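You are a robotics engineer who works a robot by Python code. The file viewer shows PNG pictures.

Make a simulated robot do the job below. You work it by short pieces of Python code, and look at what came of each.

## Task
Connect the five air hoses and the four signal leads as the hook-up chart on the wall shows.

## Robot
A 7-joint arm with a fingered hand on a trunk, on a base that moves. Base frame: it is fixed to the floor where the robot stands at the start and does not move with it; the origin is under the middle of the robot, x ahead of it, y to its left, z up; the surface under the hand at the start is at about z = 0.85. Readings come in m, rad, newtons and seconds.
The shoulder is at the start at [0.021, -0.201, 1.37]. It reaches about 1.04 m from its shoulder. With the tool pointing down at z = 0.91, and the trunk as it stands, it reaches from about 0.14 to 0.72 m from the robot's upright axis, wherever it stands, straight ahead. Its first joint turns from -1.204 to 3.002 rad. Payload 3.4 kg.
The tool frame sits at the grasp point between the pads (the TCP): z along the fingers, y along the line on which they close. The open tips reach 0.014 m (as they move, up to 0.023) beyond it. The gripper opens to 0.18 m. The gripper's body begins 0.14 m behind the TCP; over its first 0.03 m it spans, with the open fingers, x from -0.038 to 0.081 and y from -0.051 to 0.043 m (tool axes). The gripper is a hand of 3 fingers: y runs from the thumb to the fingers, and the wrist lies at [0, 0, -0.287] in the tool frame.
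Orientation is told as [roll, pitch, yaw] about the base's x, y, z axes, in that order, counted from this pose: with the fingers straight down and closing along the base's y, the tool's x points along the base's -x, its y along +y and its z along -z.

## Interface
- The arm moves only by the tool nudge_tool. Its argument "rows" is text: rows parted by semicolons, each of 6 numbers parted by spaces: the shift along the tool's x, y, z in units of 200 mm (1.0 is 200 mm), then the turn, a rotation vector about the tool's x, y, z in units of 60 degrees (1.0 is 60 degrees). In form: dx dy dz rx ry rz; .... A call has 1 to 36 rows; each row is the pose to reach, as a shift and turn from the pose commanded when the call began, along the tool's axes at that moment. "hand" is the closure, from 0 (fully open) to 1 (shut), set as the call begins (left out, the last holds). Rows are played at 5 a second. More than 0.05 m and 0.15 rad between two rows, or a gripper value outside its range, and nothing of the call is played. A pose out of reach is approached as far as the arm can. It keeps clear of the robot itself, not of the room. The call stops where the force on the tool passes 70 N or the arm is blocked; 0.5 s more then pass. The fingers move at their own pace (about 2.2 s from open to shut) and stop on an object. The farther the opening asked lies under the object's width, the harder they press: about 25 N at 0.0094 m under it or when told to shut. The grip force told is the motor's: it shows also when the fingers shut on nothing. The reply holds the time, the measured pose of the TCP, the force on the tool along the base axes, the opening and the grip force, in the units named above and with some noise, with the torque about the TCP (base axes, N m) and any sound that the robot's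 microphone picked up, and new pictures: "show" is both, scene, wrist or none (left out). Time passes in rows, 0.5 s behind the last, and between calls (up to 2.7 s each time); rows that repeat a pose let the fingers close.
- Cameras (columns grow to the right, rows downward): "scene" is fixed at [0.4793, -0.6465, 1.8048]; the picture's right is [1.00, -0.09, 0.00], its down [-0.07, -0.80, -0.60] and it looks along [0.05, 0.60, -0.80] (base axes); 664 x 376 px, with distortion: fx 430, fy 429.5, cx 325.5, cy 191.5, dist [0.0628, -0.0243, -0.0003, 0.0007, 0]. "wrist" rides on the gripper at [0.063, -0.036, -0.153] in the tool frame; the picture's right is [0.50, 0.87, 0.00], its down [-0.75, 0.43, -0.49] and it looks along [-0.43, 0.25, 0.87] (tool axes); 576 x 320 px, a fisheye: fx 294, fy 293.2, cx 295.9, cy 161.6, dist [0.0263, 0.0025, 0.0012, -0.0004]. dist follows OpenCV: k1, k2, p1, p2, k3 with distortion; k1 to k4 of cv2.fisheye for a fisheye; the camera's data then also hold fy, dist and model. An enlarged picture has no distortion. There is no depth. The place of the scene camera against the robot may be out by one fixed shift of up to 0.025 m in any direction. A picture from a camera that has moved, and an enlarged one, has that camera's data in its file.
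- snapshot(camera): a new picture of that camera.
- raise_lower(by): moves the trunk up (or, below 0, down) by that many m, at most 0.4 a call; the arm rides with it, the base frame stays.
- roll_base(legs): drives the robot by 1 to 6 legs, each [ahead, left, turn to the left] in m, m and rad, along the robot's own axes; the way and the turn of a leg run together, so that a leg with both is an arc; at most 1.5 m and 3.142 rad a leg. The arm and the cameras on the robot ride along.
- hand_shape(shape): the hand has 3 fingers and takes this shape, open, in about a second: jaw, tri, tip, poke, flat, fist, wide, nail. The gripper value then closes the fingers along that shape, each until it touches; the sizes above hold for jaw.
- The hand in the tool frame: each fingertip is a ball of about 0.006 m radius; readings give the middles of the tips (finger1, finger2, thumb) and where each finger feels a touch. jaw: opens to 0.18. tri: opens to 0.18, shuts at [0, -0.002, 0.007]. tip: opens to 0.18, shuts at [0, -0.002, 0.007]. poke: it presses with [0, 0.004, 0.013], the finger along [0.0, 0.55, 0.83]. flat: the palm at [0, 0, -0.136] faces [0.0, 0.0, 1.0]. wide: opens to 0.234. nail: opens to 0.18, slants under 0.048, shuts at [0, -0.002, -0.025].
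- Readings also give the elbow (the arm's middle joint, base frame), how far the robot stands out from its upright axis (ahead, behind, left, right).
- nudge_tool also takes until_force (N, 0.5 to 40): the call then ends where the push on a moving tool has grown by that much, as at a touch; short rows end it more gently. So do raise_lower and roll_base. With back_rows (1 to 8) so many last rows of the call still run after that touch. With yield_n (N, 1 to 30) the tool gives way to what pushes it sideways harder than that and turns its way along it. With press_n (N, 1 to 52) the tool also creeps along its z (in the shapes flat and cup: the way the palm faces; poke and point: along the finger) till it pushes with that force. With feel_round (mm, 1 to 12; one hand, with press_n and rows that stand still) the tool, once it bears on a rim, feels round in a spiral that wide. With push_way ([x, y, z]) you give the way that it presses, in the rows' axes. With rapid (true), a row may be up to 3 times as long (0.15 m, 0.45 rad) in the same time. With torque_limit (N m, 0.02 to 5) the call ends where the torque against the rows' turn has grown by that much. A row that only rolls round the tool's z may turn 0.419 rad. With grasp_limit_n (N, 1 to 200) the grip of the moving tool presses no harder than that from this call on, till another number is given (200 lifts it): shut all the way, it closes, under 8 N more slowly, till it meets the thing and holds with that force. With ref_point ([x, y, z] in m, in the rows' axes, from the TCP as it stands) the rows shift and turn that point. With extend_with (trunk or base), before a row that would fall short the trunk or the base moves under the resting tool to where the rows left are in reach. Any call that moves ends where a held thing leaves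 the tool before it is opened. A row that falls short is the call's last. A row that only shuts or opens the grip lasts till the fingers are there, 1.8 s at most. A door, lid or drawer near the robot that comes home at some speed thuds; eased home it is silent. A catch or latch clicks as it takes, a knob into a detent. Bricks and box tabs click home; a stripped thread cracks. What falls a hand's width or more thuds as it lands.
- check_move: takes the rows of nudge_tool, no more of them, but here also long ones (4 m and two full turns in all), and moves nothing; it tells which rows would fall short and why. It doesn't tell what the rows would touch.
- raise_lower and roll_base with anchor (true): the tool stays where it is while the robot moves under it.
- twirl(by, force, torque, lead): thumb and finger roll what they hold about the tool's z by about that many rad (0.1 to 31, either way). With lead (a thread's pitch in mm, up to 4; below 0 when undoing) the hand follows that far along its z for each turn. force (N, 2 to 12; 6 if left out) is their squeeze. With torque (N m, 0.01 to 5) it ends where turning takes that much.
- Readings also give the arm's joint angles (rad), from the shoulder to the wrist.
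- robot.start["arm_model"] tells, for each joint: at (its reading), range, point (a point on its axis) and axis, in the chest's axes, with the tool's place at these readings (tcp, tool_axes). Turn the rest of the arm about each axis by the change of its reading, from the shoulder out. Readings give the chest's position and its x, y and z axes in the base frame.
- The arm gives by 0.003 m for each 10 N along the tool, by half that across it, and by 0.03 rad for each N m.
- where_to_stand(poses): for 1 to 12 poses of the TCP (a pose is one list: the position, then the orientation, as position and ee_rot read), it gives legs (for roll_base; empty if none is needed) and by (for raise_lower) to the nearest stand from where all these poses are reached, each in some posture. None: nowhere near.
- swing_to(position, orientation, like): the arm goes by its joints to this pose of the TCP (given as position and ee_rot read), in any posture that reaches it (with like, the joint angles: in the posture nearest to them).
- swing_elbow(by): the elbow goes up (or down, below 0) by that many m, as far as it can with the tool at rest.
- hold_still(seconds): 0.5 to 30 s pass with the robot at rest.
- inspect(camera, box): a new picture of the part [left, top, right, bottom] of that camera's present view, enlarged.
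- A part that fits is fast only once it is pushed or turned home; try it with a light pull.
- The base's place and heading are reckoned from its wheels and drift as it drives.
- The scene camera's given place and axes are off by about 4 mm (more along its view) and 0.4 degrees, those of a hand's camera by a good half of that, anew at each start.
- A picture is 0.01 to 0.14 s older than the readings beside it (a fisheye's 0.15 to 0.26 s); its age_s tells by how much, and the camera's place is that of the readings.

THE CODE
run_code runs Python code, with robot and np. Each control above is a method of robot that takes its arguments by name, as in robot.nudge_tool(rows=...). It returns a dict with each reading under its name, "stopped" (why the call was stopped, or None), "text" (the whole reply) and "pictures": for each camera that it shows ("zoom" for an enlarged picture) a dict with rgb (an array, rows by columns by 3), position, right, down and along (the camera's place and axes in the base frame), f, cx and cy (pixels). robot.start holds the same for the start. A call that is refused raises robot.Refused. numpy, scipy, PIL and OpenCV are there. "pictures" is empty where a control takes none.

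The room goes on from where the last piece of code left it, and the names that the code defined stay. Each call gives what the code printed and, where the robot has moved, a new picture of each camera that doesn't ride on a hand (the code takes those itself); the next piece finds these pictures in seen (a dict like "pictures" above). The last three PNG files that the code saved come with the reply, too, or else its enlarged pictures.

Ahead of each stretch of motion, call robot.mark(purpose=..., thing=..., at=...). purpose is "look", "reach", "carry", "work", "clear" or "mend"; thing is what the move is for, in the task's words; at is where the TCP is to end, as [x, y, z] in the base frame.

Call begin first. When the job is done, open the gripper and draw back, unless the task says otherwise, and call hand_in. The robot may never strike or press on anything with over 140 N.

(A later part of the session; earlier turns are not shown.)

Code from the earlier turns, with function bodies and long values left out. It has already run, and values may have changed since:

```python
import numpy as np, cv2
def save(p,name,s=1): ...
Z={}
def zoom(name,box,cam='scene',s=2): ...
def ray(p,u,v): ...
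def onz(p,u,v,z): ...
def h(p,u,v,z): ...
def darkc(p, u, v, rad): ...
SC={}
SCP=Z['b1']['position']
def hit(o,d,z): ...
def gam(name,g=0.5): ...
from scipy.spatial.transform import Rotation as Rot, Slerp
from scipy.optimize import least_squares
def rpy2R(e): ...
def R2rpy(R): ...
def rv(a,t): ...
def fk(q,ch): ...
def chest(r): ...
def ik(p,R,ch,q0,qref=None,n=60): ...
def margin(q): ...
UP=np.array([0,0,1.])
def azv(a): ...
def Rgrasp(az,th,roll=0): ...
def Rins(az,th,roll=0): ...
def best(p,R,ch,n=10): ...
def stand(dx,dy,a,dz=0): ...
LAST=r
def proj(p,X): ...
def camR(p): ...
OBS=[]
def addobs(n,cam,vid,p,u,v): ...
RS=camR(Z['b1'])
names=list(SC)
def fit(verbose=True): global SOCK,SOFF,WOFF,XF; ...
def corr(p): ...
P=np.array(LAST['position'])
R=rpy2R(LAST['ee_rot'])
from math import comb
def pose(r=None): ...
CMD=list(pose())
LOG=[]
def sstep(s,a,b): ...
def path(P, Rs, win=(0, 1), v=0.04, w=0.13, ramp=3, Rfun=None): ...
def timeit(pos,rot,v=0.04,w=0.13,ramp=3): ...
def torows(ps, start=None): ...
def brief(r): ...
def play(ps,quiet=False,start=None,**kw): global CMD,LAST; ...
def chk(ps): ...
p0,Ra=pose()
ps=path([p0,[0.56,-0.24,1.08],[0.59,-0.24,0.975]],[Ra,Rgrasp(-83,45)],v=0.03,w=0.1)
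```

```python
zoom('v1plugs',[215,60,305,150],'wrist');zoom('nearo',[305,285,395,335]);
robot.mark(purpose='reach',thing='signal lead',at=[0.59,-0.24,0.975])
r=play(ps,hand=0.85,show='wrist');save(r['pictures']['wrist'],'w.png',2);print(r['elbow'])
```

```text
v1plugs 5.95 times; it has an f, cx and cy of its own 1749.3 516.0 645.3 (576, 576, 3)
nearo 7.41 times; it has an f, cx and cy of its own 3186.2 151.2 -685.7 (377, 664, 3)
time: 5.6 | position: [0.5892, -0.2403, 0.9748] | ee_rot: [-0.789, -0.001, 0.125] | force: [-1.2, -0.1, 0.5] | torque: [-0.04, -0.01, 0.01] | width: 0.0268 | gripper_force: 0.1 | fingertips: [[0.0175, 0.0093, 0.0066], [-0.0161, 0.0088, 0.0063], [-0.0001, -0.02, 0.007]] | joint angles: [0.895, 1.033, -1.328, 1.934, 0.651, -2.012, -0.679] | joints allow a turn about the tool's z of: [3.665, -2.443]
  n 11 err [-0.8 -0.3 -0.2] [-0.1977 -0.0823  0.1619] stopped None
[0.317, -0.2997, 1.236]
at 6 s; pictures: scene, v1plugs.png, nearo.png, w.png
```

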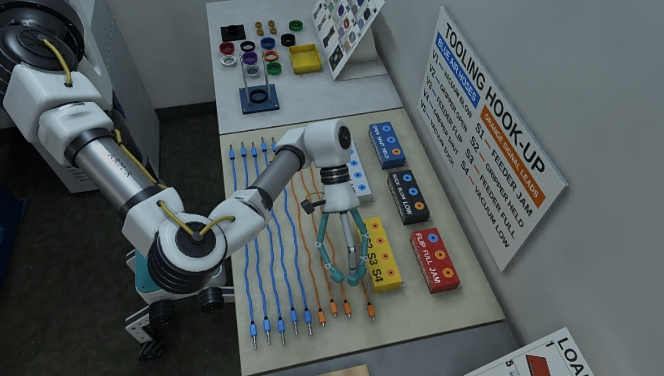

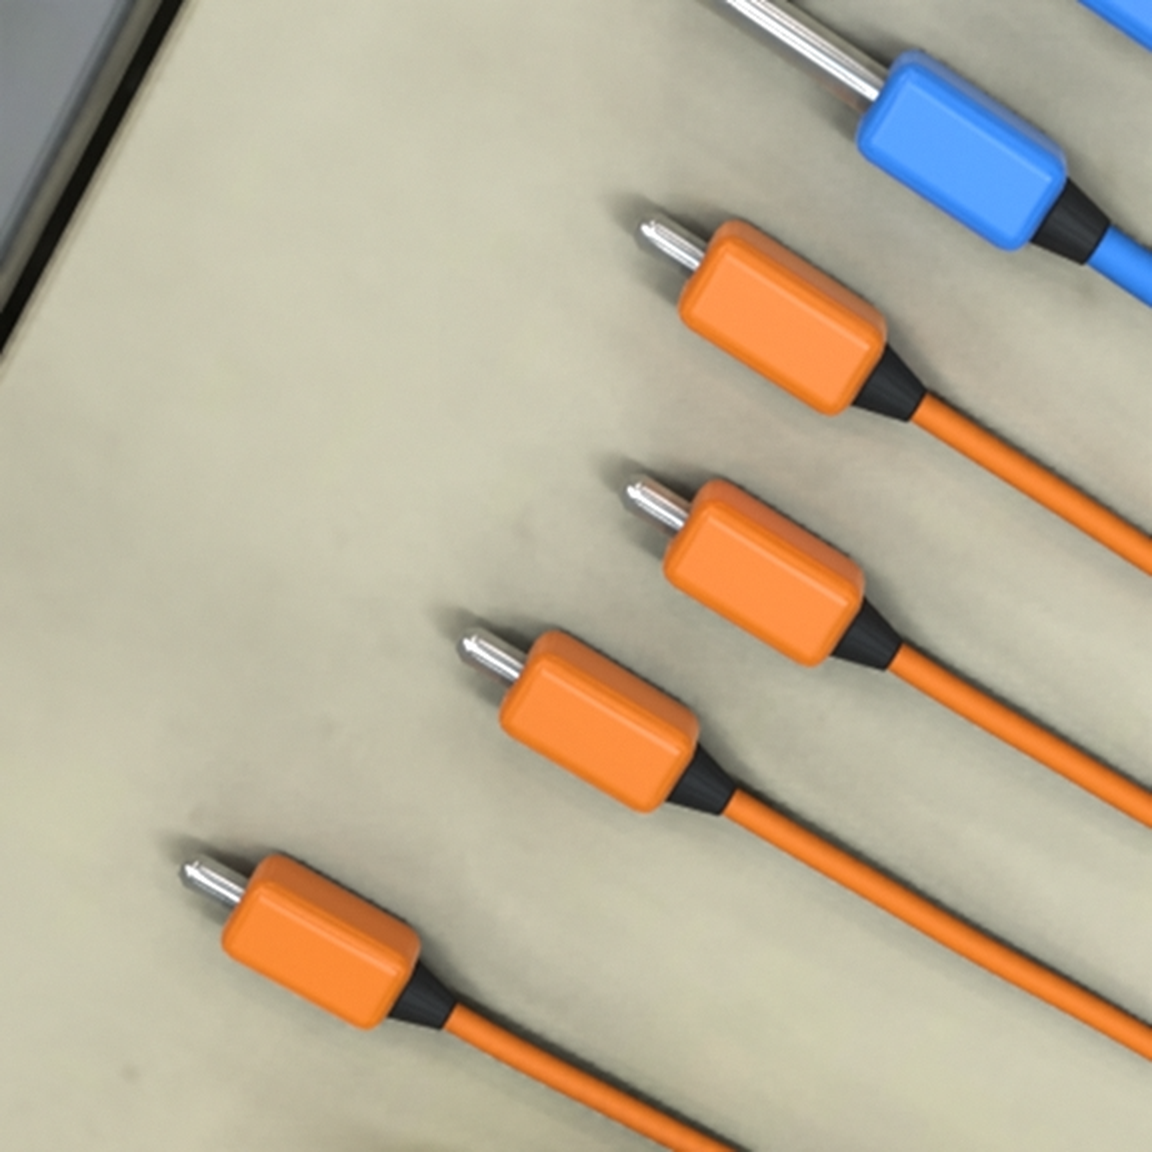

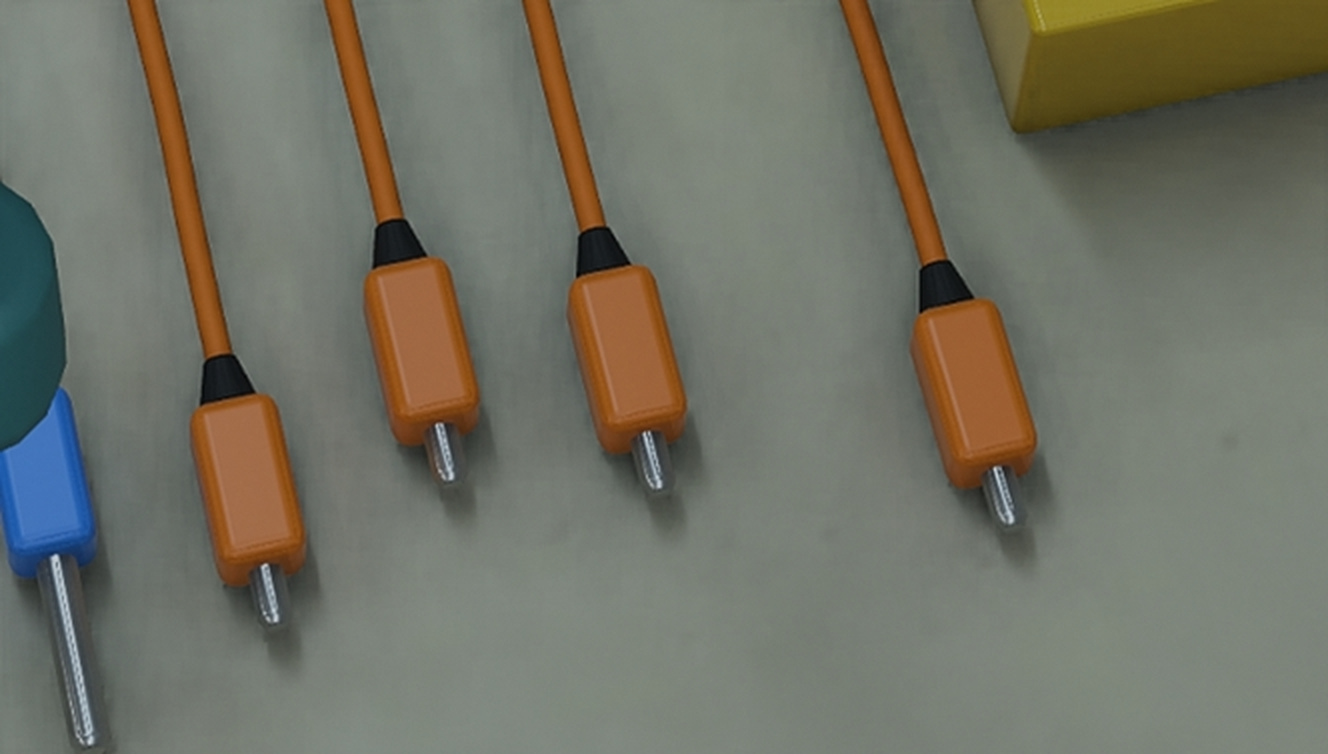

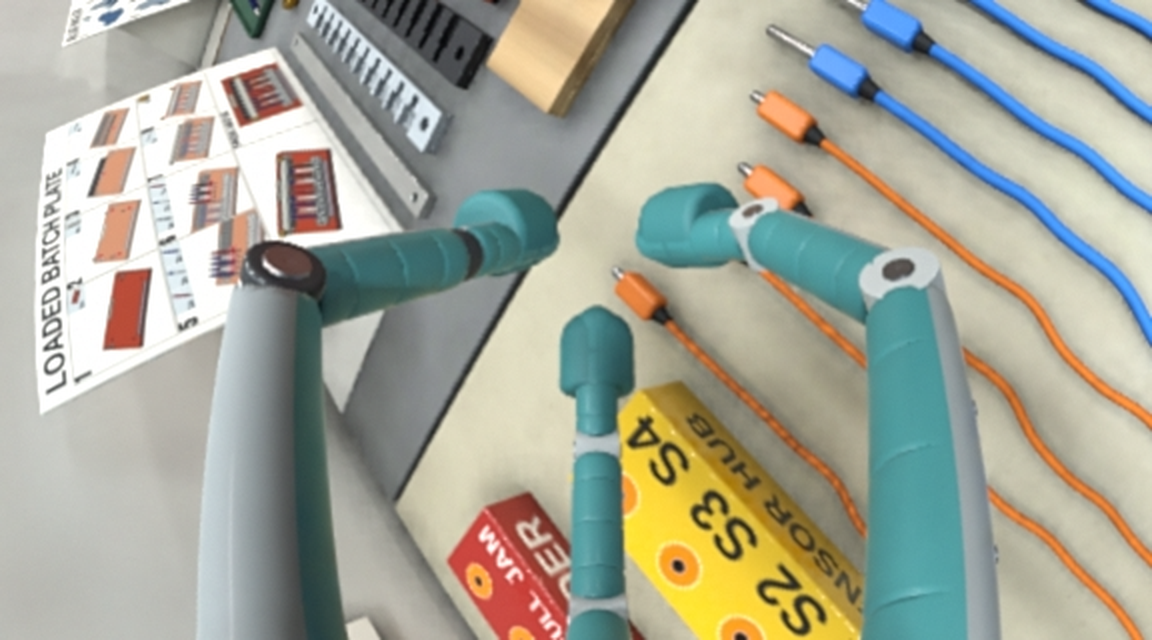

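```python
zoom('v2tips',[215,75,395,225],'wrist');zoom('v2sock',[220,220,400,320],'wrist',1.5);zoom('h2',[300,195,390,295]);
P,R=pose();T=P+np.array(LAST['fingertips'])@R.T
print((proj(corr(Z['v2tips']),T)+.5)*2,(proj(corr(Z['h2']),T)+.5)*2)
p=LAST['pictures']['wrist'];print(R.T@(p['position']-P),R.T@p['along'],R.T@p['right'])
p=robot.start['pictures']['wrist'];P,R=pose(robot.start);print(R.T@(p['position']-P),R.T@p['along'],R.T@p['right'])
```

```text
v2tips 3.02 times; it has an f, cx and cy of its own 887.9 256.8 326.7 (576, 576, 3)
v2sock 2.81 times; it has an f, cx and cy of its own 825.9 239.6 -52.0 (576, 576, 3)
h2 3.78 times; it has an f, cx and cy of its own 1623.3 258.5 -13.2 (377, 664, 3)
[[708.2504 406.2016]
 [527.4017 666.9852]
 [353.876  409.5606]] [[655.6082 637.27  ]
 [770.6824 612.7134]
 [739.0741 660.3203]]
[ 0.0627 -0.0387 -0.154 ] [-0.4265  0.2476  0.87  ] [ 0.5005  0.8658 -0.001 ]
[ 0.064  -0.0367 -0.1533] [-0.4268  0.2455  0.8704] [ 0.4979  0.8672 -0.0003]
at 6 s; pictures: v2tips.png, v2sock.png, h2.png
```

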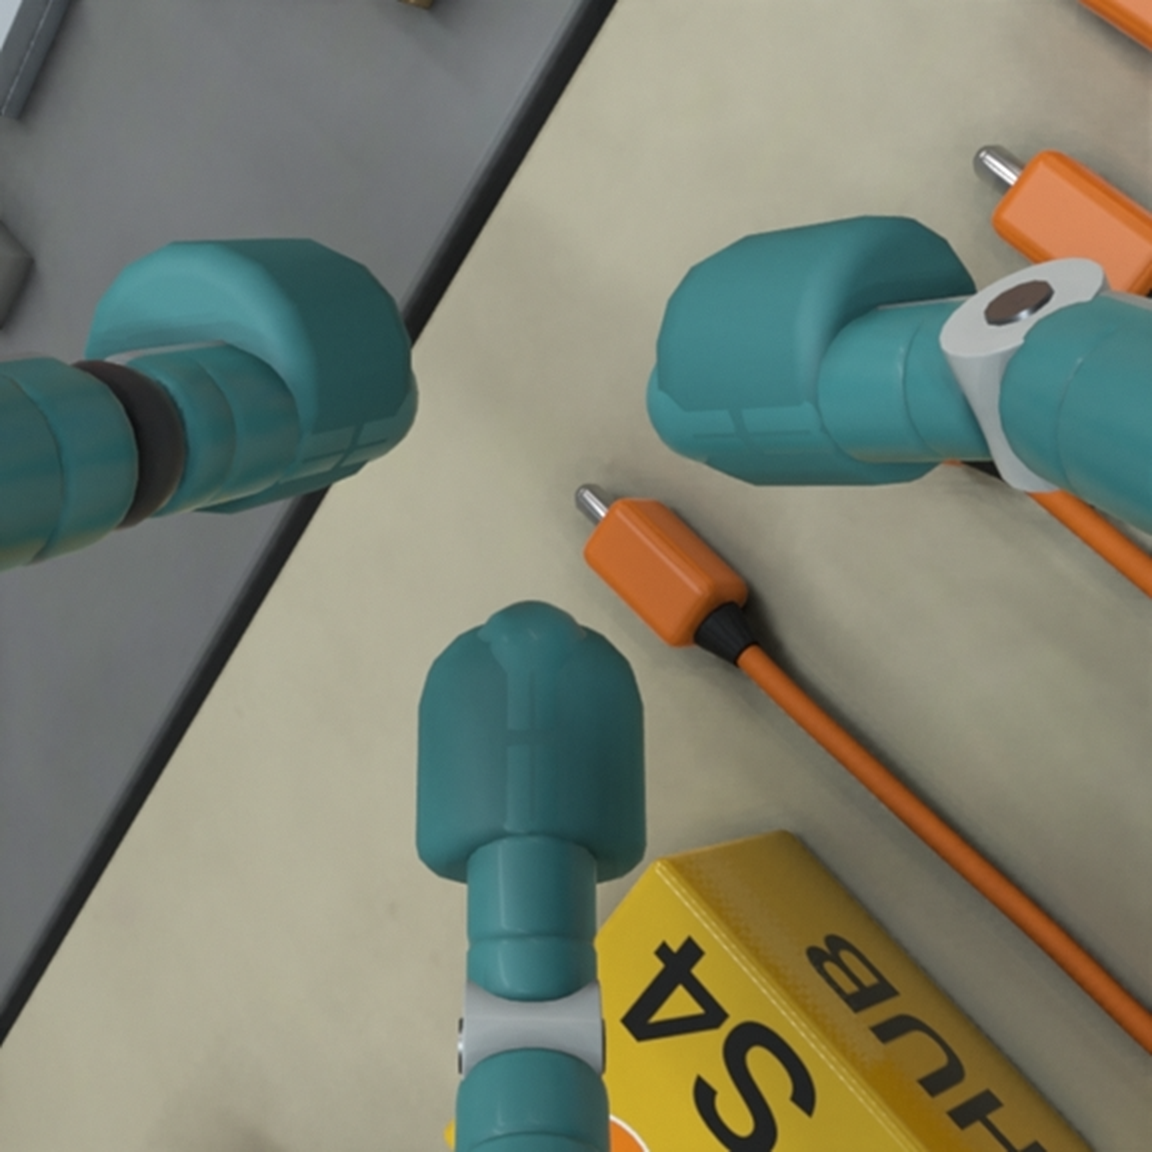

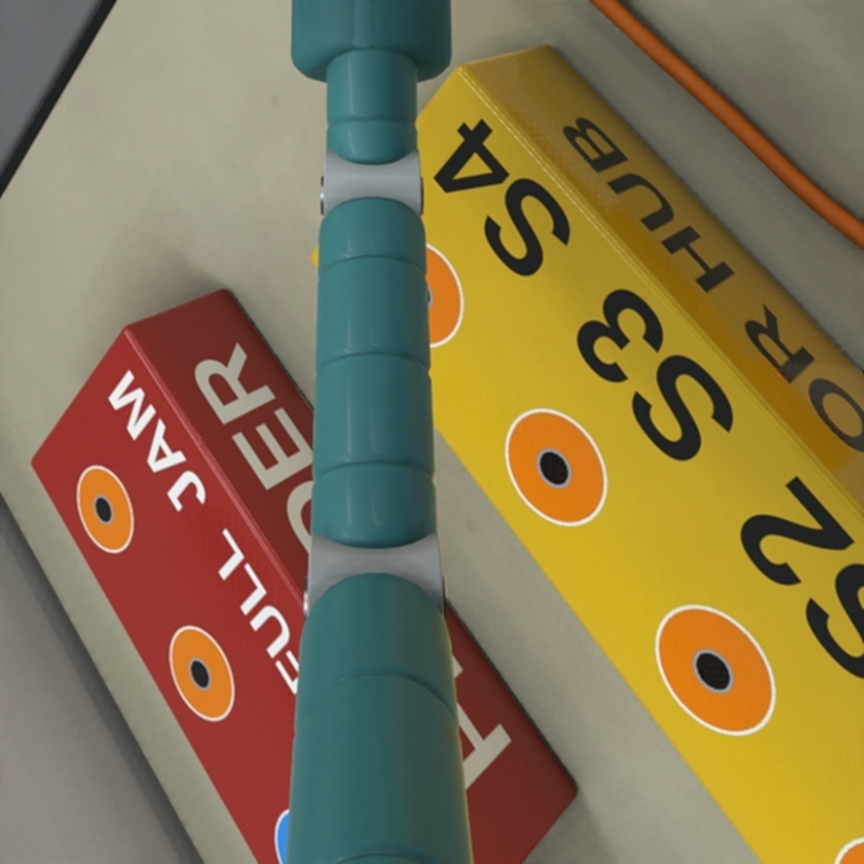

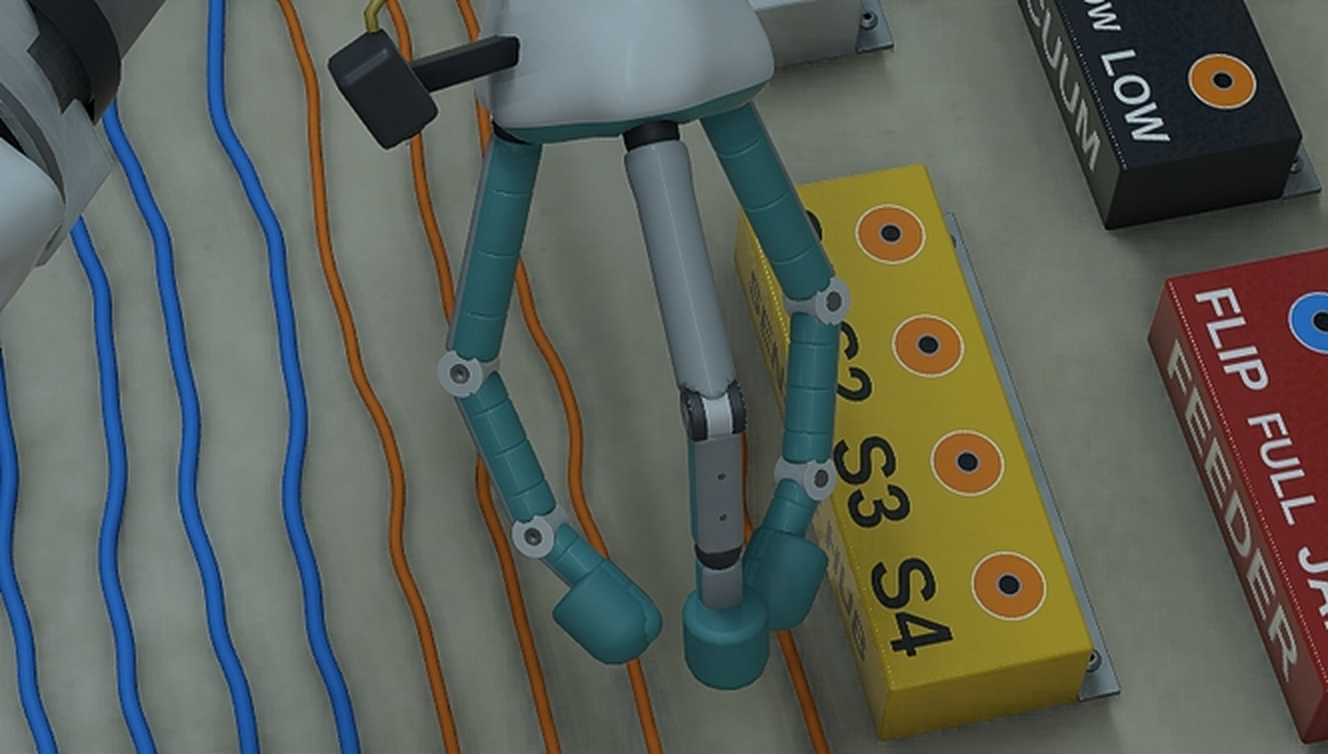

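```python
def ringc(p,u,v,col):
    # centre from the coloured ring's outline (ellipse fit) ; returns None when not whole
    hsv=cv2.cvtColor(p['rgb'],cv2.COLOR_RGB2HSV).astype(int)
    return None
for n,(u,v,rad) in dict(S3=(555,467,22),S2=(712,670,24),JAM=(104,509,13),FULL=(200,673,14)).items():
    a,b=darkc(Z['v2sock'],u/1.5,v/1.5,rad);addobs(n,'wrist','v2',Z['v2sock'],a,b);print(n,a*1.5,b*1.5)
s=fit()
def cmask(rgb,col):
    f=cv2.GaussianBlur(rgb.astype(np.float32),(0,0),0.7);R_,G,B=f[...,0],f[...,1],f[...,2];S=R_+G+B+1
    return (R_-B)/S if col=='o' else (B-R_)/S
def blob(p,u,v,col,th=None):
    c=cmask(p['rgb'],col);hsv=cv2.cvtColor(p['rgb'],cv2.COLOR_RGB2HSV)
    u,v=int(round(u)),int(round(v))
    if col=='o': m=(c>0.24)&(hsv[...,0]<20)&(hsv[...,2]>45)
    else: m=(c>0.17)&(hsv[...,0]>99)&(hsv[...,0]<120)&(hsv[...,2]>60)
    m=cv2.morphologyEx(m.astype(np.uint8),cv2.MORPH_OPEN,np.ones((3,3),np.uint8))
    n,lab=cv2.connectedComponents(m,connectivity=4)
    if not(0<=v<m.shape[0] and 0<=u<m.shape[1]) or lab[v,u]==0: return None
    return (lab==lab[v,u]).astype(np.uint8)
def hullpts(m,step=2):
    c=max(cv2.findContours(m,cv2.RETR_EXTERNAL,cv2.CHAIN_APPROX_NONE)[0],key=len);hl=cv2.convexHull(c)
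    return np.array([q[0] for q in c[::step] if cv2.pointPolygonTest(hl,(float(q[0][0]),float(q[0][1])),True)<1.2],float)
ANG=np.radians(np.arange(0,360,1.));DIRS=np.c_[np.cos(ANG),np.sin(ANG)]
SG=np.array([[a,b,c] for a in(-1,1) for b in(-1,1) for c in(-1,1)],float)
def boxsd(p,pts,C,Rb,dims):
    # signed pixel distance of pts from the outline of a rounded box (axes: along pin, across, up)
    L,W,H,rr=dims;X=C+(SG*(np.array([L,W,H])/2-rr))@Rb.T
    uv=proj(p,X);dep=(X-p['position'])@p['along'];rad=p['f']*rr/dep
    e=uv[:,None]-uv[None];e=e[np.triu_indices(8,1)];e/=np.linalg.norm(e,axis=1)[:,None]+1e-9
    D=np.vstack([DIRS[::6],np.c_[e[:,1],-e[:,0]],np.c_[-e[:,1],e[:,0]]])
    sup=(uv@D.T+rad[:,None]).max(0)
    return (pts@D.T-sup).max(1)+0.5
def Rplug(az): p=azv(az);return np.c_[p,np.cross(UP,p),UP]
VP={'O1':[('v1plugs',785,320),('nearo',248,490)],'O2':[('v1plugs',765,570),('nearo',420,350)],'O3':[('v1plugs',600,720),('nearo',628,355)],'O4':[('v1plugs',320,940),('nearo',975,390),('v2tips',665,570)]}
PD={k:[(z,hullpts(blob(Z[z],u/2,v/2,'o'))) for z,u,v in vv] for k,vv in VP.items()}
def res(x):
    out=[]
    for i,k in enumerate(PD):
        for z,pts in PD[k]: out.append(boxsd(corr(Z[z]),pts,np.r_[x[5+3*i:7+3*i],x[4]],Rplug(x[7+3*i]*1000),x[:4]))
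    return np.concatenate(out)
x0=[0.026,0.014,0.014,0.002,0.865]
for k in PD: x0+=list(h(corr(Z['nearo']),*VP[k][1][1:],0.865)[:2])+[-0.083]
s=least_squares(res,x0,x_scale=0.001,loss='soft_l1');print(s.x,np.std(s.fun))
for k in PD:
    i=list(PD).index(k)
    for z,pts in PD[k]:
        f=lambda y:boxsd(corr(Z[z]),pts,np.r_[y[:2],s.x[4]],Rplug(y[2]*1000),s.x[:4])
        t=least_squares(f,s.x[5+3*i:8+3*i],x_scale=0.001,loss='soft_l1');print(k,z,t.x,np.std(t.fun))
```

```text
S3 553.2809223460026 467.59922182175615
S2 712.3591659682279 670.5638479600259
JAM 102.73614400757936 509.1169723218514
FULL 199.25590305213066 673.4346483894084
cost 2.6406907046647907 100 z 0.895418482072726 0.0014328001176635008 sd xy [0.0024 0.0038]
scene [0.015  0.0081 0.011  0.0004 0.0054 0.0054] [0.0038 0.0027 0.0044 0.0032 0.0033 0.0025]
wrist [-0.0005 -0.0004 -0.0005  0.0004  0.0002 -0.002 ] [0.0016 0.0019 0.0015 0.0018 0.0019 0.0024]
v1 [-0.     -0.      0.      0.      0.     -0.0002]
v2 [ 0.  0. -0.  0. -0.  0.]
pitch 0.043756583023969065 0.04382129686335145 0.047734477449391764 0.047825864402858326
[ 0.0261  0.0133  0.0156  0.0033  0.8614  0.5217 -0.2822 -0.0836  0.5506 -0.2628 -0.0834  0.5823 -0.2672 -0.0835  0.635  -0.278  -0.083 ] 0.5755851220324579
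O1 v1plugs [ 0.5217 -0.2821 -0.0839] 0.4909991312575343
O1 nearo [ 0.5218 -0.2822 -0.0834] 0.4060340535832475
O2 v1plugs [ 0.5505 -0.2628 -0.0836] 0.4928488124800977
O2 nearo [ 0.5506 -0.2628 -0.0832] 0.4515750806497703
O3 v1plugs [ 0.5822 -0.2672 -0.0835] 0.5127204574631943
O3 nearo [ 0.5823 -0.2672 -0.0835] 0.5089458462487786
O4 v1plugs [ 0.635  -0.278  -0.0828] 0.47036714644670213
O4 nearo [ 0.635  -0.2779 -0.0829] 0.48825914729890957
O4 v2tips [ 0.6349 -0.2783 -0.083 ] 0.5663963857684892
at 6 s; pictures: none, as the robot has not moved
```

```python
DIM=np.array([0.026,0.0133,0.0152,0.003]);ZT=0.8538
cr=np.array([0.5,0.866,0]);ca=np.array([-0.4262,0.2461,0.8705]);ca/=np.linalg.norm(ca);cr-=ca*(cr@ca);cr/=np.linalg.norm(cr)
MR=np.c_[cr,np.cross(ca,cr),ca];MP=np.array([0.063,-0.0368,-0.1535])
def campose(p=None):
    p=p or robot.snapshot(camera='wrist')['pictures']['wrist'];R=camR(p)@MR.T;return p['position']-R@MP,R
def pose(r=None):
    if r is None: return campose()
    return np.array(r['position']),rpy2R(r['ee_rot'])
print(pose(),pose(LAST))
cz=corr(Z['nearo']);print('block corner',h(cz,1018,132,ZT),[(z,h(cz,1040,34,z)) for z in (0.89,0.895)])
PINCH=np.array([0,0.0073,0.0066])
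def grasp_pose(C,az,th,back=0.006,hf=0.0082,yaw=0):
    R=Rgrasp(az+yaw,th);X=np.r_[C[:2],ZT+hf]-back*azv(az);return X-R@PINCH,R
G,RG=grasp_pose(np.array([0.5823,-0.2672]),-83.5,42)
p0,Ra=pose();ps=path([p0,G+[0,0.008,0.05],G+[0,0,0.008]],[Ra,RG],v=0.025,w=0.1);print(G);chk(ps)
```

```text
(array([ 0.5896, -0.2409,  0.9764]), array([[-0.9921, -0.0878,  0.0896],
       [-0.1254,  0.7001, -0.703 ],
       [-0.001 , -0.7087, -0.7056]])) (array([ 0.5892, -0.2403,  0.9748]), array([[-0.9922, -0.0871,  0.0892],
       [-0.1247,  0.6991, -0.704 ],
       [-0.001 , -0.7096, -0.7046]]))
block corner [ 0.6502 -0.2331  0.8538] [(0.89, array([ 0.6504, -0.2326,  0.89  ])), (0.895, array([ 0.6495, -0.2348,  0.895 ]))]
[ 0.5816 -0.2612  0.8718]
6 every row is in reach
fingertips at the last pose, as now bent (base frame): [[0.564, -0.26, 0.867], [0.597, -0.257, 0.867], [0.583, -0.278, 0.889]]
at 6 s; pictures: scene
```

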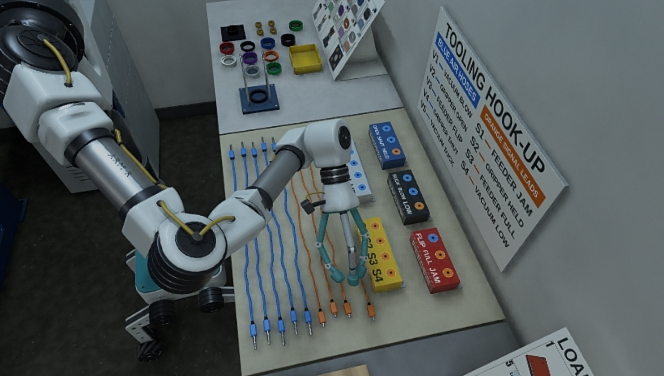

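```python
ps=path([p0,G+[0,0.008,0.06],G+[0,0,0.018]],[Ra,RG],v=0.025,w=0.1)
robot.mark(purpose='reach',thing='signal lead plug',at=G.round(4).tolist())
r=play(ps,hand=0.865,show='wrist');print(pose(),r['elbow'])
zoom('g1',[235,85,365,215],'wrist');zoom('h2',[305,255,385,330]);
pts=hullpts(blob(Z['g1'],*proj(corr(Z['g1']),[0.5823,-0.2672,0.8614])[0],'o'))
t=least_squares(lambda y:boxsd(corr(Z['g1']),pts,np.r_[y[:2],0.8614],Rplug(y[2]*1000),DIM),[0.5823,-0.2672,-0.0835],x_scale=0.001,loss='soft_l1');print(t.x,np.std(t.fun))
```

```text
time: 7.3 | position: [0.5805, -0.2603, 0.8883] | ee_rot: [-0.832, 0.006, 0.111] | force: [0.0, -0.4, 0.2] | torque: [0.0, -0.01, 0.0] | width: 0.0247 | gripper_force: 0.0 | fingertips: [[0.0168, 0.0097, 0.0068], [-0.0147, 0.0094, 0.0069], [0.0005, -0.0174, 0.0083]] | joint angles: [0.789, 0.977, -1.401, 1.77, 0.543, -1.878, -0.63] | joints allow a turn about the tool's z of: [4.887, -2.618]
  n 6 err [-0.4021  1.5179 -0.7845] [ 0.356   0.2201 -0.2133] stopped None
(array([ 0.5812, -0.2597,  0.8891]), array([[-0.994 , -0.0761,  0.0788],
       [-0.1095,  0.6697, -0.7345],
       [ 0.0031, -0.7387, -0.674 ]])) [0.3102, -0.2899, 1.2038]
g1 4.27 times; it has an f, cx and cy of its own 1255.4 269.0 340.8 (576, 576, 3)
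h2 5.06 times; it has an f, cx and cy of its own 2176.2 233.7 -320.8 (377, 664, 3)
[ 0.5813 -0.2644 -0.0835] 1.5506628919759062
at 7 s; pictures: scene, g1.png, h2.png
```

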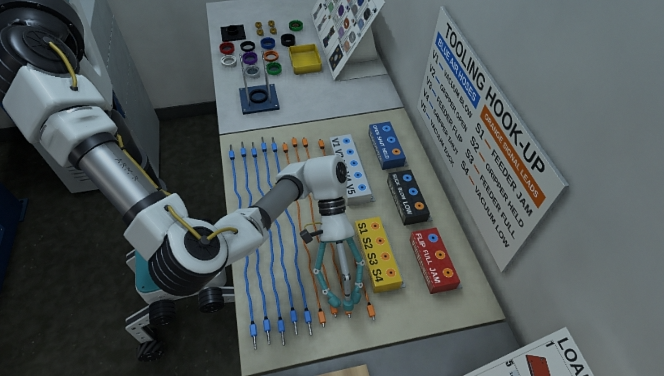

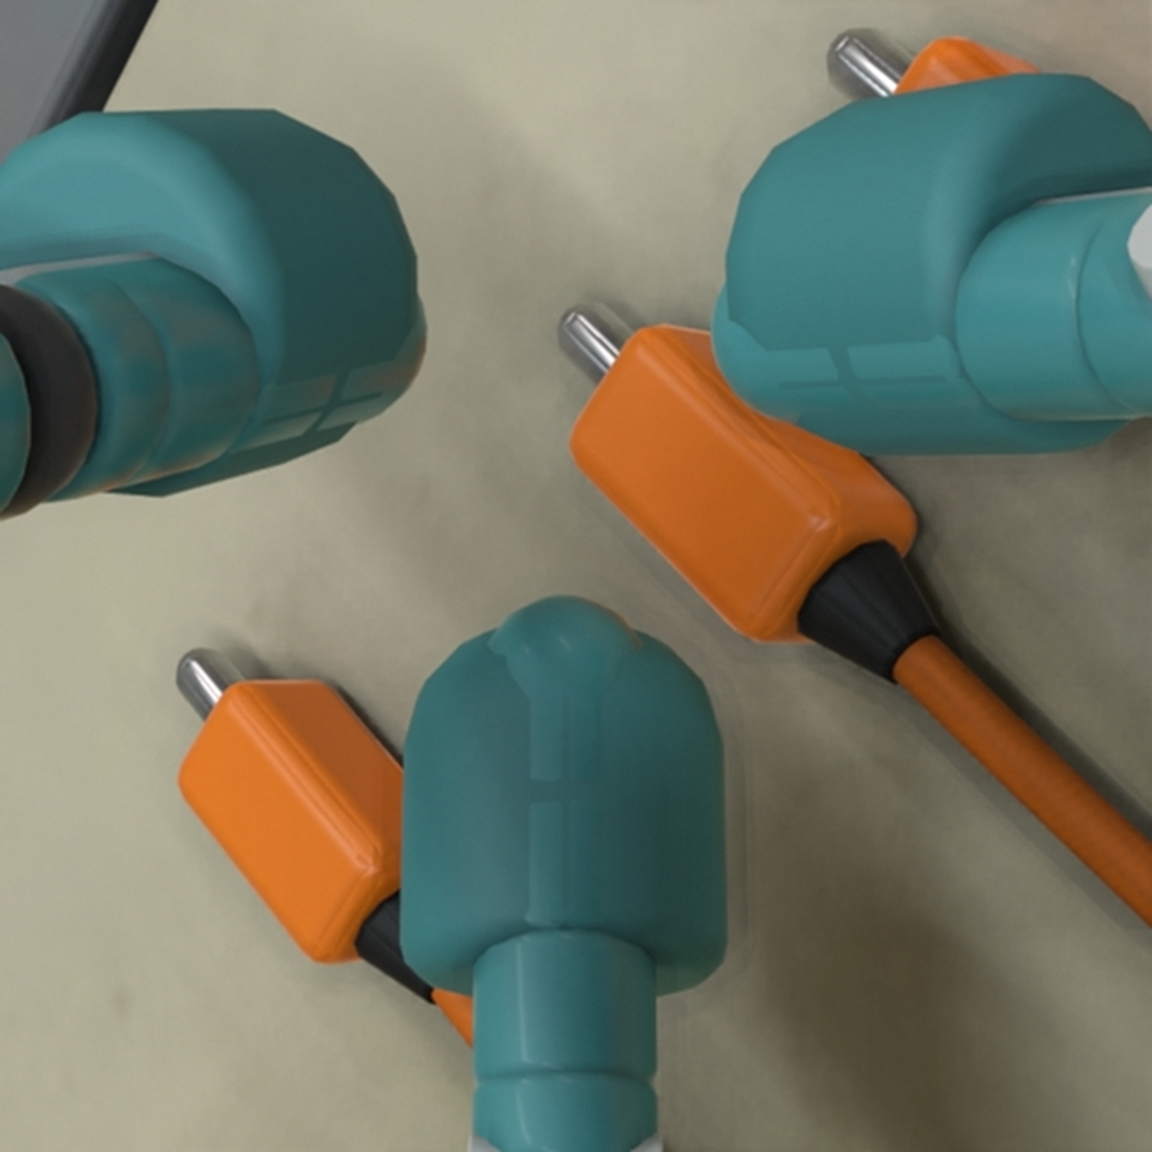

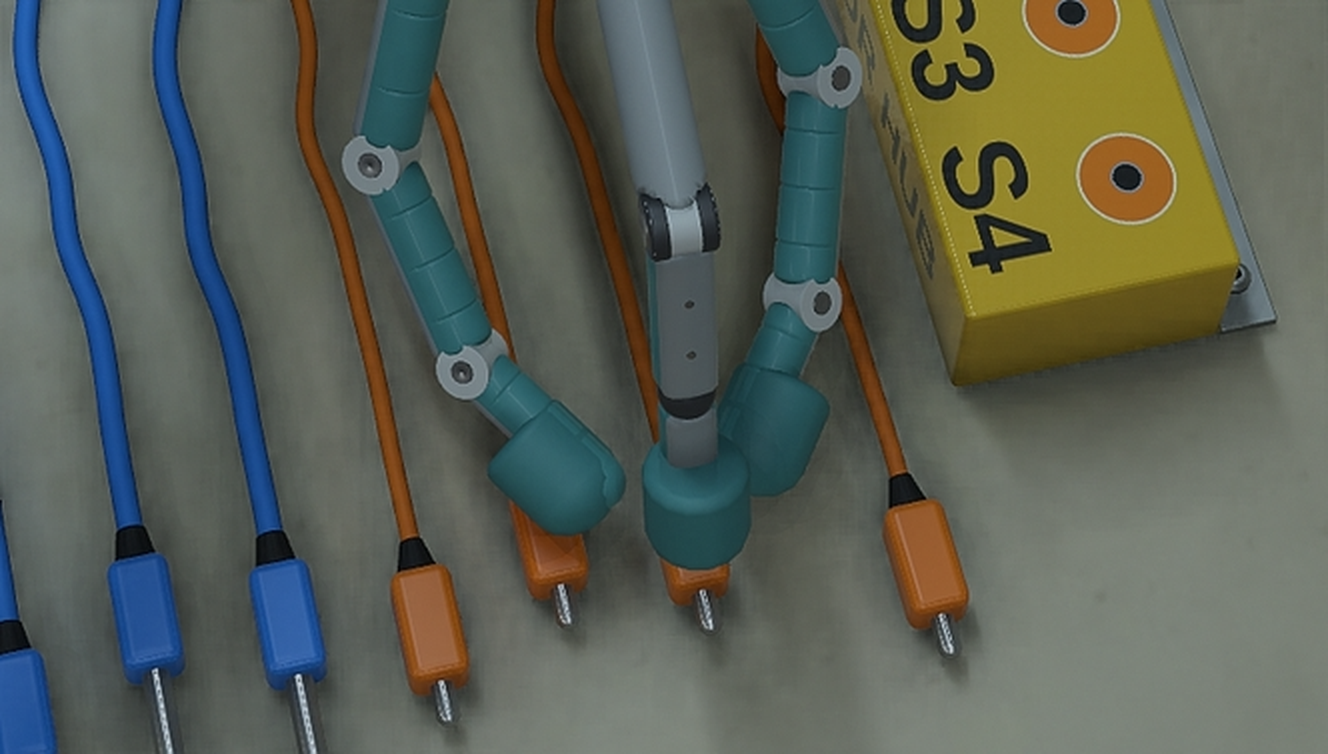

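```python
PD['O3'].append(('g1',pts));PD['O4'].append(('g1',hullpts(blob(Z['g1'],145,400,'o'))))
VID={'v1plugs':'v1','v2tips':'v2','g1':'v3','nearo':'s'}
def adj(p,off):
    q=dict(p);R=camR(p)
    q['position']=p['position']+(off[:3] if np.linalg.norm(p['position']-SCP)<1e-3 else R@off[:3]);q['right'],q['down'],q['along']=(R@Rot.from_rotvec(off[3:]).as_matrix()).T;return q
def fit2(sp=0.0003,sr=0.001):
    vids=['v1','v2','v3']
    def res(x):
        S={n:np.r_[x[2*i:2*i+2],x[36]] for i,n in enumerate(names)};so,wo=x[37:43],x[43:49];vo={v:x[49+6*i:55+6*i] for i,v in enumerate(vids)};y=x[67:]
        out=[];Rs=Rot.from_rotvec(so[3:]).as_matrix();Rv={v:Rot.from_rotvec(wo[3:]+vo[v][3:]).as_matrix() for v in vids}
        for n,cam,vid,P,R,d in OBS:
            if cam=='scene': P2=P+so[:3];R2=R@Rs;s=1.0e-4
            else: P2=P+R@(wo[:3]+vo[vid][:3]);R2=R@Rv[vid];s=3e-4
            e=R2.T@(S[n]-P2);e/=np.linalg.norm(e);out+=list((e-d)[:2]/s)
        out+=list(so[:3]/0.015)+list(so[3:]/0.005)+list(wo[:3]/0.002)+list(wo[3:]/0.003)
        for v in vids: out+=list(vo[v][:3]/sp)+list(vo[v][3:]/sr)
        for i,k in enumerate(PD):
            for z,pp in PD[k]: out+=list(boxsd(adj(Z[z],so if VID[z]=='s' else wo+vo[VID[z]]),pp[::3],np.r_[y[5+3*i:7+3*i],y[4]],Rplug(y[7+3*i]*1000),y[:4])/2.0)
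        return np.array(out)
    x0=np.r_[np.concatenate([SOCK[n][:2] for n in names]),SOCK['V1'][2],SOFF,WOFF,np.zeros(18),[0.0261,0.0133,0.0156,0.0033,0.8614,0.5217,-0.2822,-0.0836,0.5506,-0.2628,-0.0834,0.5823,-0.2672,-0.0835,0.635,-0.278,-0.083]]
    s=least_squares(res,x0,x_scale=0.001,loss='soft_l1',max_nfev=25);x=s.x;sd=np.sqrt(np.diag(np.linalg.inv(s.jac.T@s.jac)))
    print('cost',s.cost,'zs',x[36],sd[36],'S2',x[2*names.index('S2'):][:2]);print('scene',x[37:43]);print('wrist',x[43:49]);print(x[49:67].reshape(3,6));print(x[67:],sd[67:72]);return x
xa=fit2();xb=fit2(0.001,0.003)
```

```text
cost 111.97661778949325 zs 0.8936620755152639 0.0013504745295543344 S2 [ 0.6823 -0.1153]
scene [0.0146 0.0072 0.0142 0.0001 0.006  0.0052]
wrist [-0.0003 -0.0002 -0.0004 -0.0002  0.0002 -0.0021]
[[ 0.     -0.0001 -0.0001  0.0001  0.0002 -0.0002]
 [ 0.0004  0.0006  0.0002 -0.0005  0.0007  0.0001]
 [-0.0007 -0.0002 -0.0001  0.0004 -0.001  -0.0001]]
[ 0.0261  0.0136  0.0139  0.003   0.8597  0.5222 -0.2815 -0.0837  0.5512 -0.2621 -0.0836  0.583  -0.2664 -0.0832  0.636  -0.2774 -0.0836] [0.0002 0.0001 0.0004 0.0002 0.0014]
cost 106.264551828177 zs 0.8938939911177959 0.0021448694570258596 S2 [ 0.6821 -0.1157]
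scene [ 0.0147  0.0075  0.0141 -0.0003  0.0058  0.0047]
wrist [-0.0003 -0.0003 -0.0004 -0.0001 -0.0006 -0.0023]
[[-0.     -0.0004 -0.0001 -0.0003  0.0008 -0.0007]
 [ 0.0008  0.0007  0.0005 -0.0004 -0.0001  0.0004]
 [-0.0008 -0.0003 -0.0005  0.0007 -0.0013 -0.0017]]
[ 0.026   0.0136  0.0139  0.003   0.86    0.5222 -0.2819 -0.0837  0.5511 -0.2624 -0.0836  0.5829 -0.2668 -0.0831  0.6359 -0.2776 -0.0835] [0.0002 0.0002 0.0004 0.0002 0.0022]
at 7 s; pictures: none, as the robot has not moved
```

```python
SOFF=xa[37:43].copy();WOFF=xa[43:49].copy();SOCK={n:np.r_[xa[2*i:2*i+2],xa[36]] for i,n in enumerate(names)}
DIM=np.array([0.026,0.0137,0.0139,0.003]);ZT=0.853;ZC=0.860
print(Z['g1']['position'],Z['g1']['along'],Z['g1']['age_s'])
def fitflat(p,C,az,col='o'):
    q=corr(p);m=blob(p,*proj(q,np.r_[C[:2],ZC+0.005])[0],col);pts=hullpts(m)
    t=least_squares(lambda y:boxsd(q,pts,np.r_[y[:2],ZC],Rplug(y[2]*1000),DIM),[C[0],C[1],az/1000],x_scale=0.001,loss='soft_l1');return t.x[:2],t.x[2]*1000,np.std(t.fun)
print(fitflat(Z['g1'],[0.583,-0.2664],-83))
zoom('g2',[235,85,365,215],'wrist',1);print(Z['g2']['position'],Z['g2']['along'],Z['g2']['age_s'])
print(fitflat(Z['g2'],[0.583,-0.2664],-83));print(pose())
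```

```text
[ 0.5093 -0.1785  1.0199] [ 0.4735 -0.4279 -0.7699] 0.162
(array([ 0.5823, -0.2652]), np.float64(-82.91348426660298), np.float64(0.5935463196984867))
g2 4.27 times; it has an f, cx and cy of its own 1255.4 269.0 340.8 (576, 576, 3)
[ 0.5093 -0.1785  1.0199] [ 0.4735 -0.4279 -0.7699] 0.162
(array([ 0.5823, -0.2652]), np.float64(-82.90197351732661), np.float64(0.6066958122032352))
(array([ 0.5812, -0.2597,  0.8891]), array([[-0.994 , -0.0761,  0.0788],
       [-0.1095,  0.6697, -0.7345],
       [ 0.0031, -0.7387, -0.674 ]]))
at 7 s; pictures: g2.png
```

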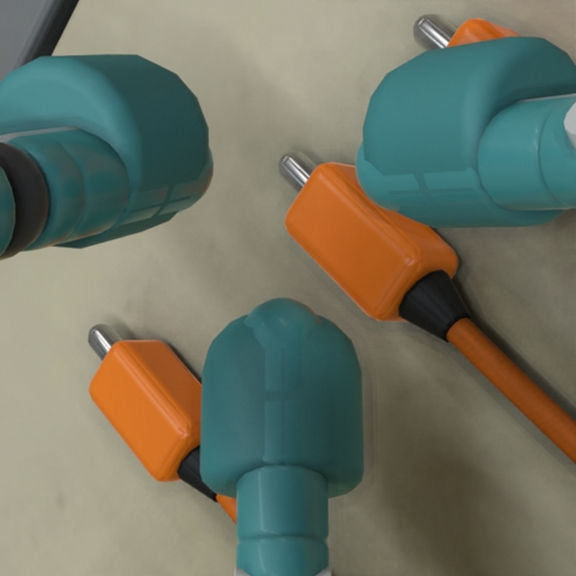

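```python
G,RG=grasp_pose(np.array([0.5824,-0.2656]),-83,42)
p0,Ra=pose();dz=p0[2]-G[2];print(dz)
zs=list(np.linspace(dz,0.005,5)[1:])+[0.0035,0.002,0.001,0,-0.001,-0.002]
ps=[(np.r_[G[:2]+(p0[:2]-G[:2])*max(0,1-(i+1)/3),G[2]+z],RG) for i,z in enumerate(zs)]
r=play(ps,until_force=2,show='wrist');P,R=pose();print(P-G,(P+np.array(r['fingertips'])@R.T)[:,2]-ZT)
zoom('g2',[235,85,365,215],'wrist',1.5);zoom('h2',[305,275,375,330]);
```

```text
0.018015478639730298
time: 8.8 | position: [0.5814, -0.2587, 0.8816] | ee_rot: [-0.842, 0.0, 0.119] | force: [-0.2, -1.0, 1.4] | torque: [0.02, 0.03, -0.01] | width: 0.0238 | gripper_force: 0.1 | fingertips: [[0.0156, 0.0076, 0.0069], [-0.0147, 0.0094, 0.0069], [0.0005, -0.0174, 0.0083]] | touch: [[0.021, 0.0159, 0.0089], -, -] | joint angles: [0.78, 0.969, -1.41, 1.754, 0.524, -1.866, -0.625] | joints allow a turn about the tool's z of: [4.887, -2.618] | stopped in row 5: the force on the tool changed by as much as was asked; the commanded pose now lies on the row's line, as far along as the tool got
  n 10 err [ 0.3476  0.5061 13.1378] [-0.1861 -0.1356 -0.2285] stopped stopped in row 5: the force on the tool changed by as much as was asked; the commanded pose now lies on the row's line, as far along as the tool got
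[0.0003 0.0005 0.0111] [0.0189 0.0176 0.0366]
g2 4.27 times; it has an f, cx and cy of its own 1255.4 269.0 340.8 (576, 576, 3)
h2 6.91 times; it has an f, cx and cy of its own 2972.5 232.0 -576.0 (377, 664, 3)
at 9 s; pictures: scene, g2.png, h2.png
```

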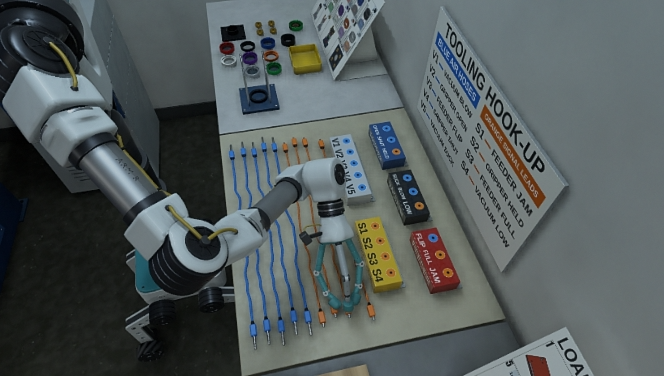

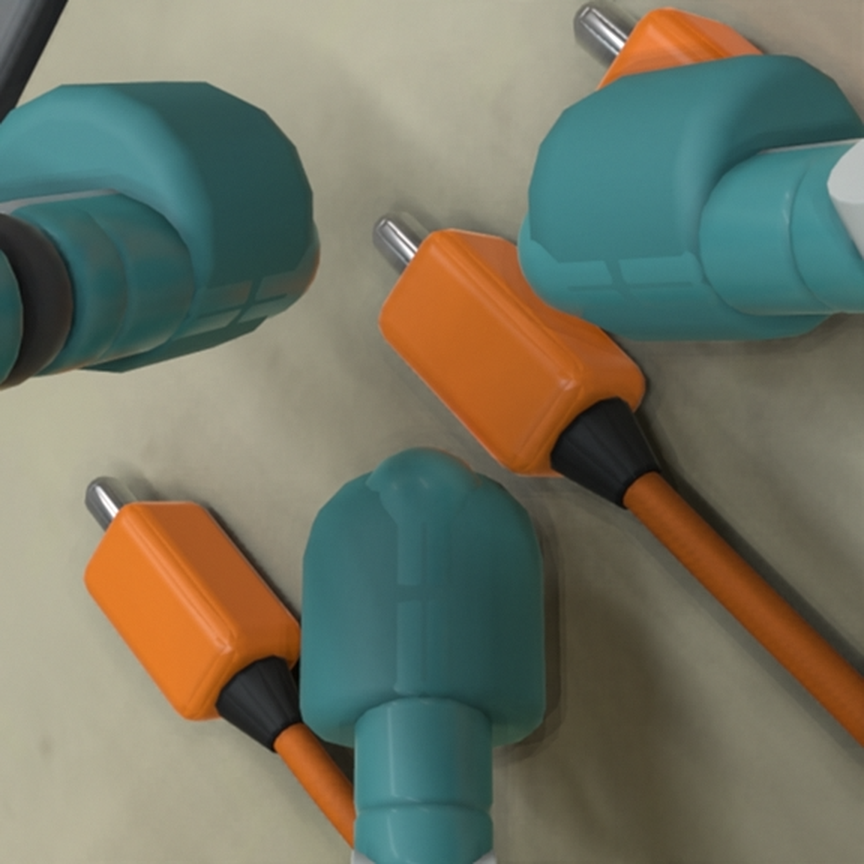

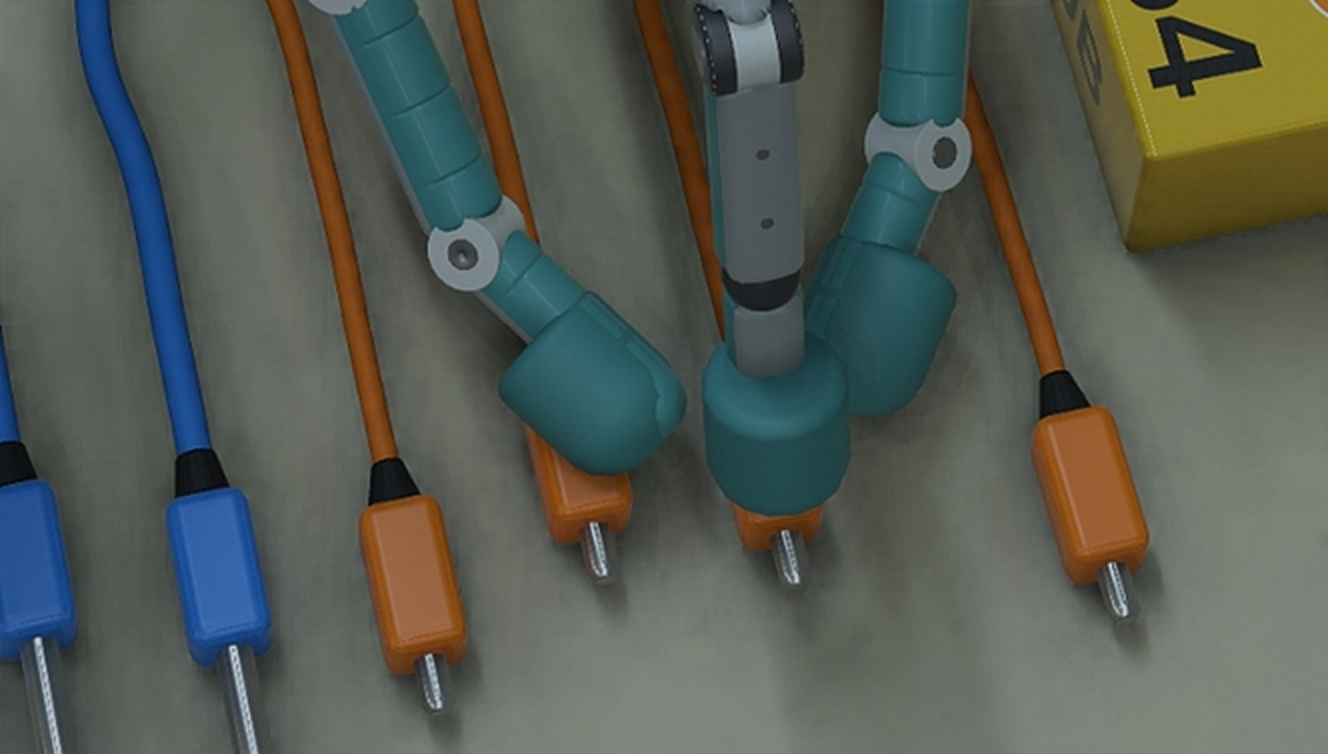

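```python
print('O2 pin now',h(corr(Z['h2']),601,574,ZC),'before',h(corr(Z['nearo']),448,481,ZC))
print('O3 pin now',h(corr(Z['h2']),791,582,ZC),'before',h(corr(Z['nearo']),657,489,ZC))
print('O1 pin now',h(corr(Z['h2']),434,706,ZC),'before',h(corr(Z['nearo']),272,623,ZC))
zoom('f1s',[318,286,348,312],s=2);zoom('f1w',[310,80,400,145],'wrist',1.5)
P,R=pose();print('touch world',P+R@np.array([0.021,0.0159,0.0089]))
T=P+np.array(LAST['fingertips'])@R.T
print((proj(corr(Z['f1s']),T)+.5)*2,(proj(corr(Z['f1w']),T)+.5)*1.5,(proj(corr(Z['f1w']),P+R@np.array([0.021,0.0159,0.0089]))+.5)*1.5,(proj(corr(Z['f1s']),P+R@np.array([0.021,0.0159,0.0089]))+.5)*2)
```

```text
O2 pin now [ 0.5532 -0.2832  0.86  ] before [ 0.553  -0.2836  0.86  ]
O3 pin now [ 0.5844 -0.2876  0.86  ] before [ 0.585 -0.288  0.86 ]
O1 pin now [ 0.5236 -0.3026  0.86  ] before [ 0.5239 -0.303   0.86  ]
f1s 14.58 times; it has an f, cx and cy of its own 6270.1 223.0 -1375.0 (377, 664, 3)
f1w 5.94 times; it has an f, cx and cy of its own 1747.0 -84.5 596.9 (576, 576, 3)
touch world [ 0.5607 -0.2577  0.8644]
[[ 874.3796  546.2527]
 [1242.083   460.0502]
 [1125.163   632.089 ]] [[ 104.7926  533.4837]
 [-105.6909  894.7988]
 [-340.3823  532.8391]] [[252.9288 515.019 ]] [[793.7764 549.3   ]]
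at 9 s; pictures: f1s.png, f1w.png
```

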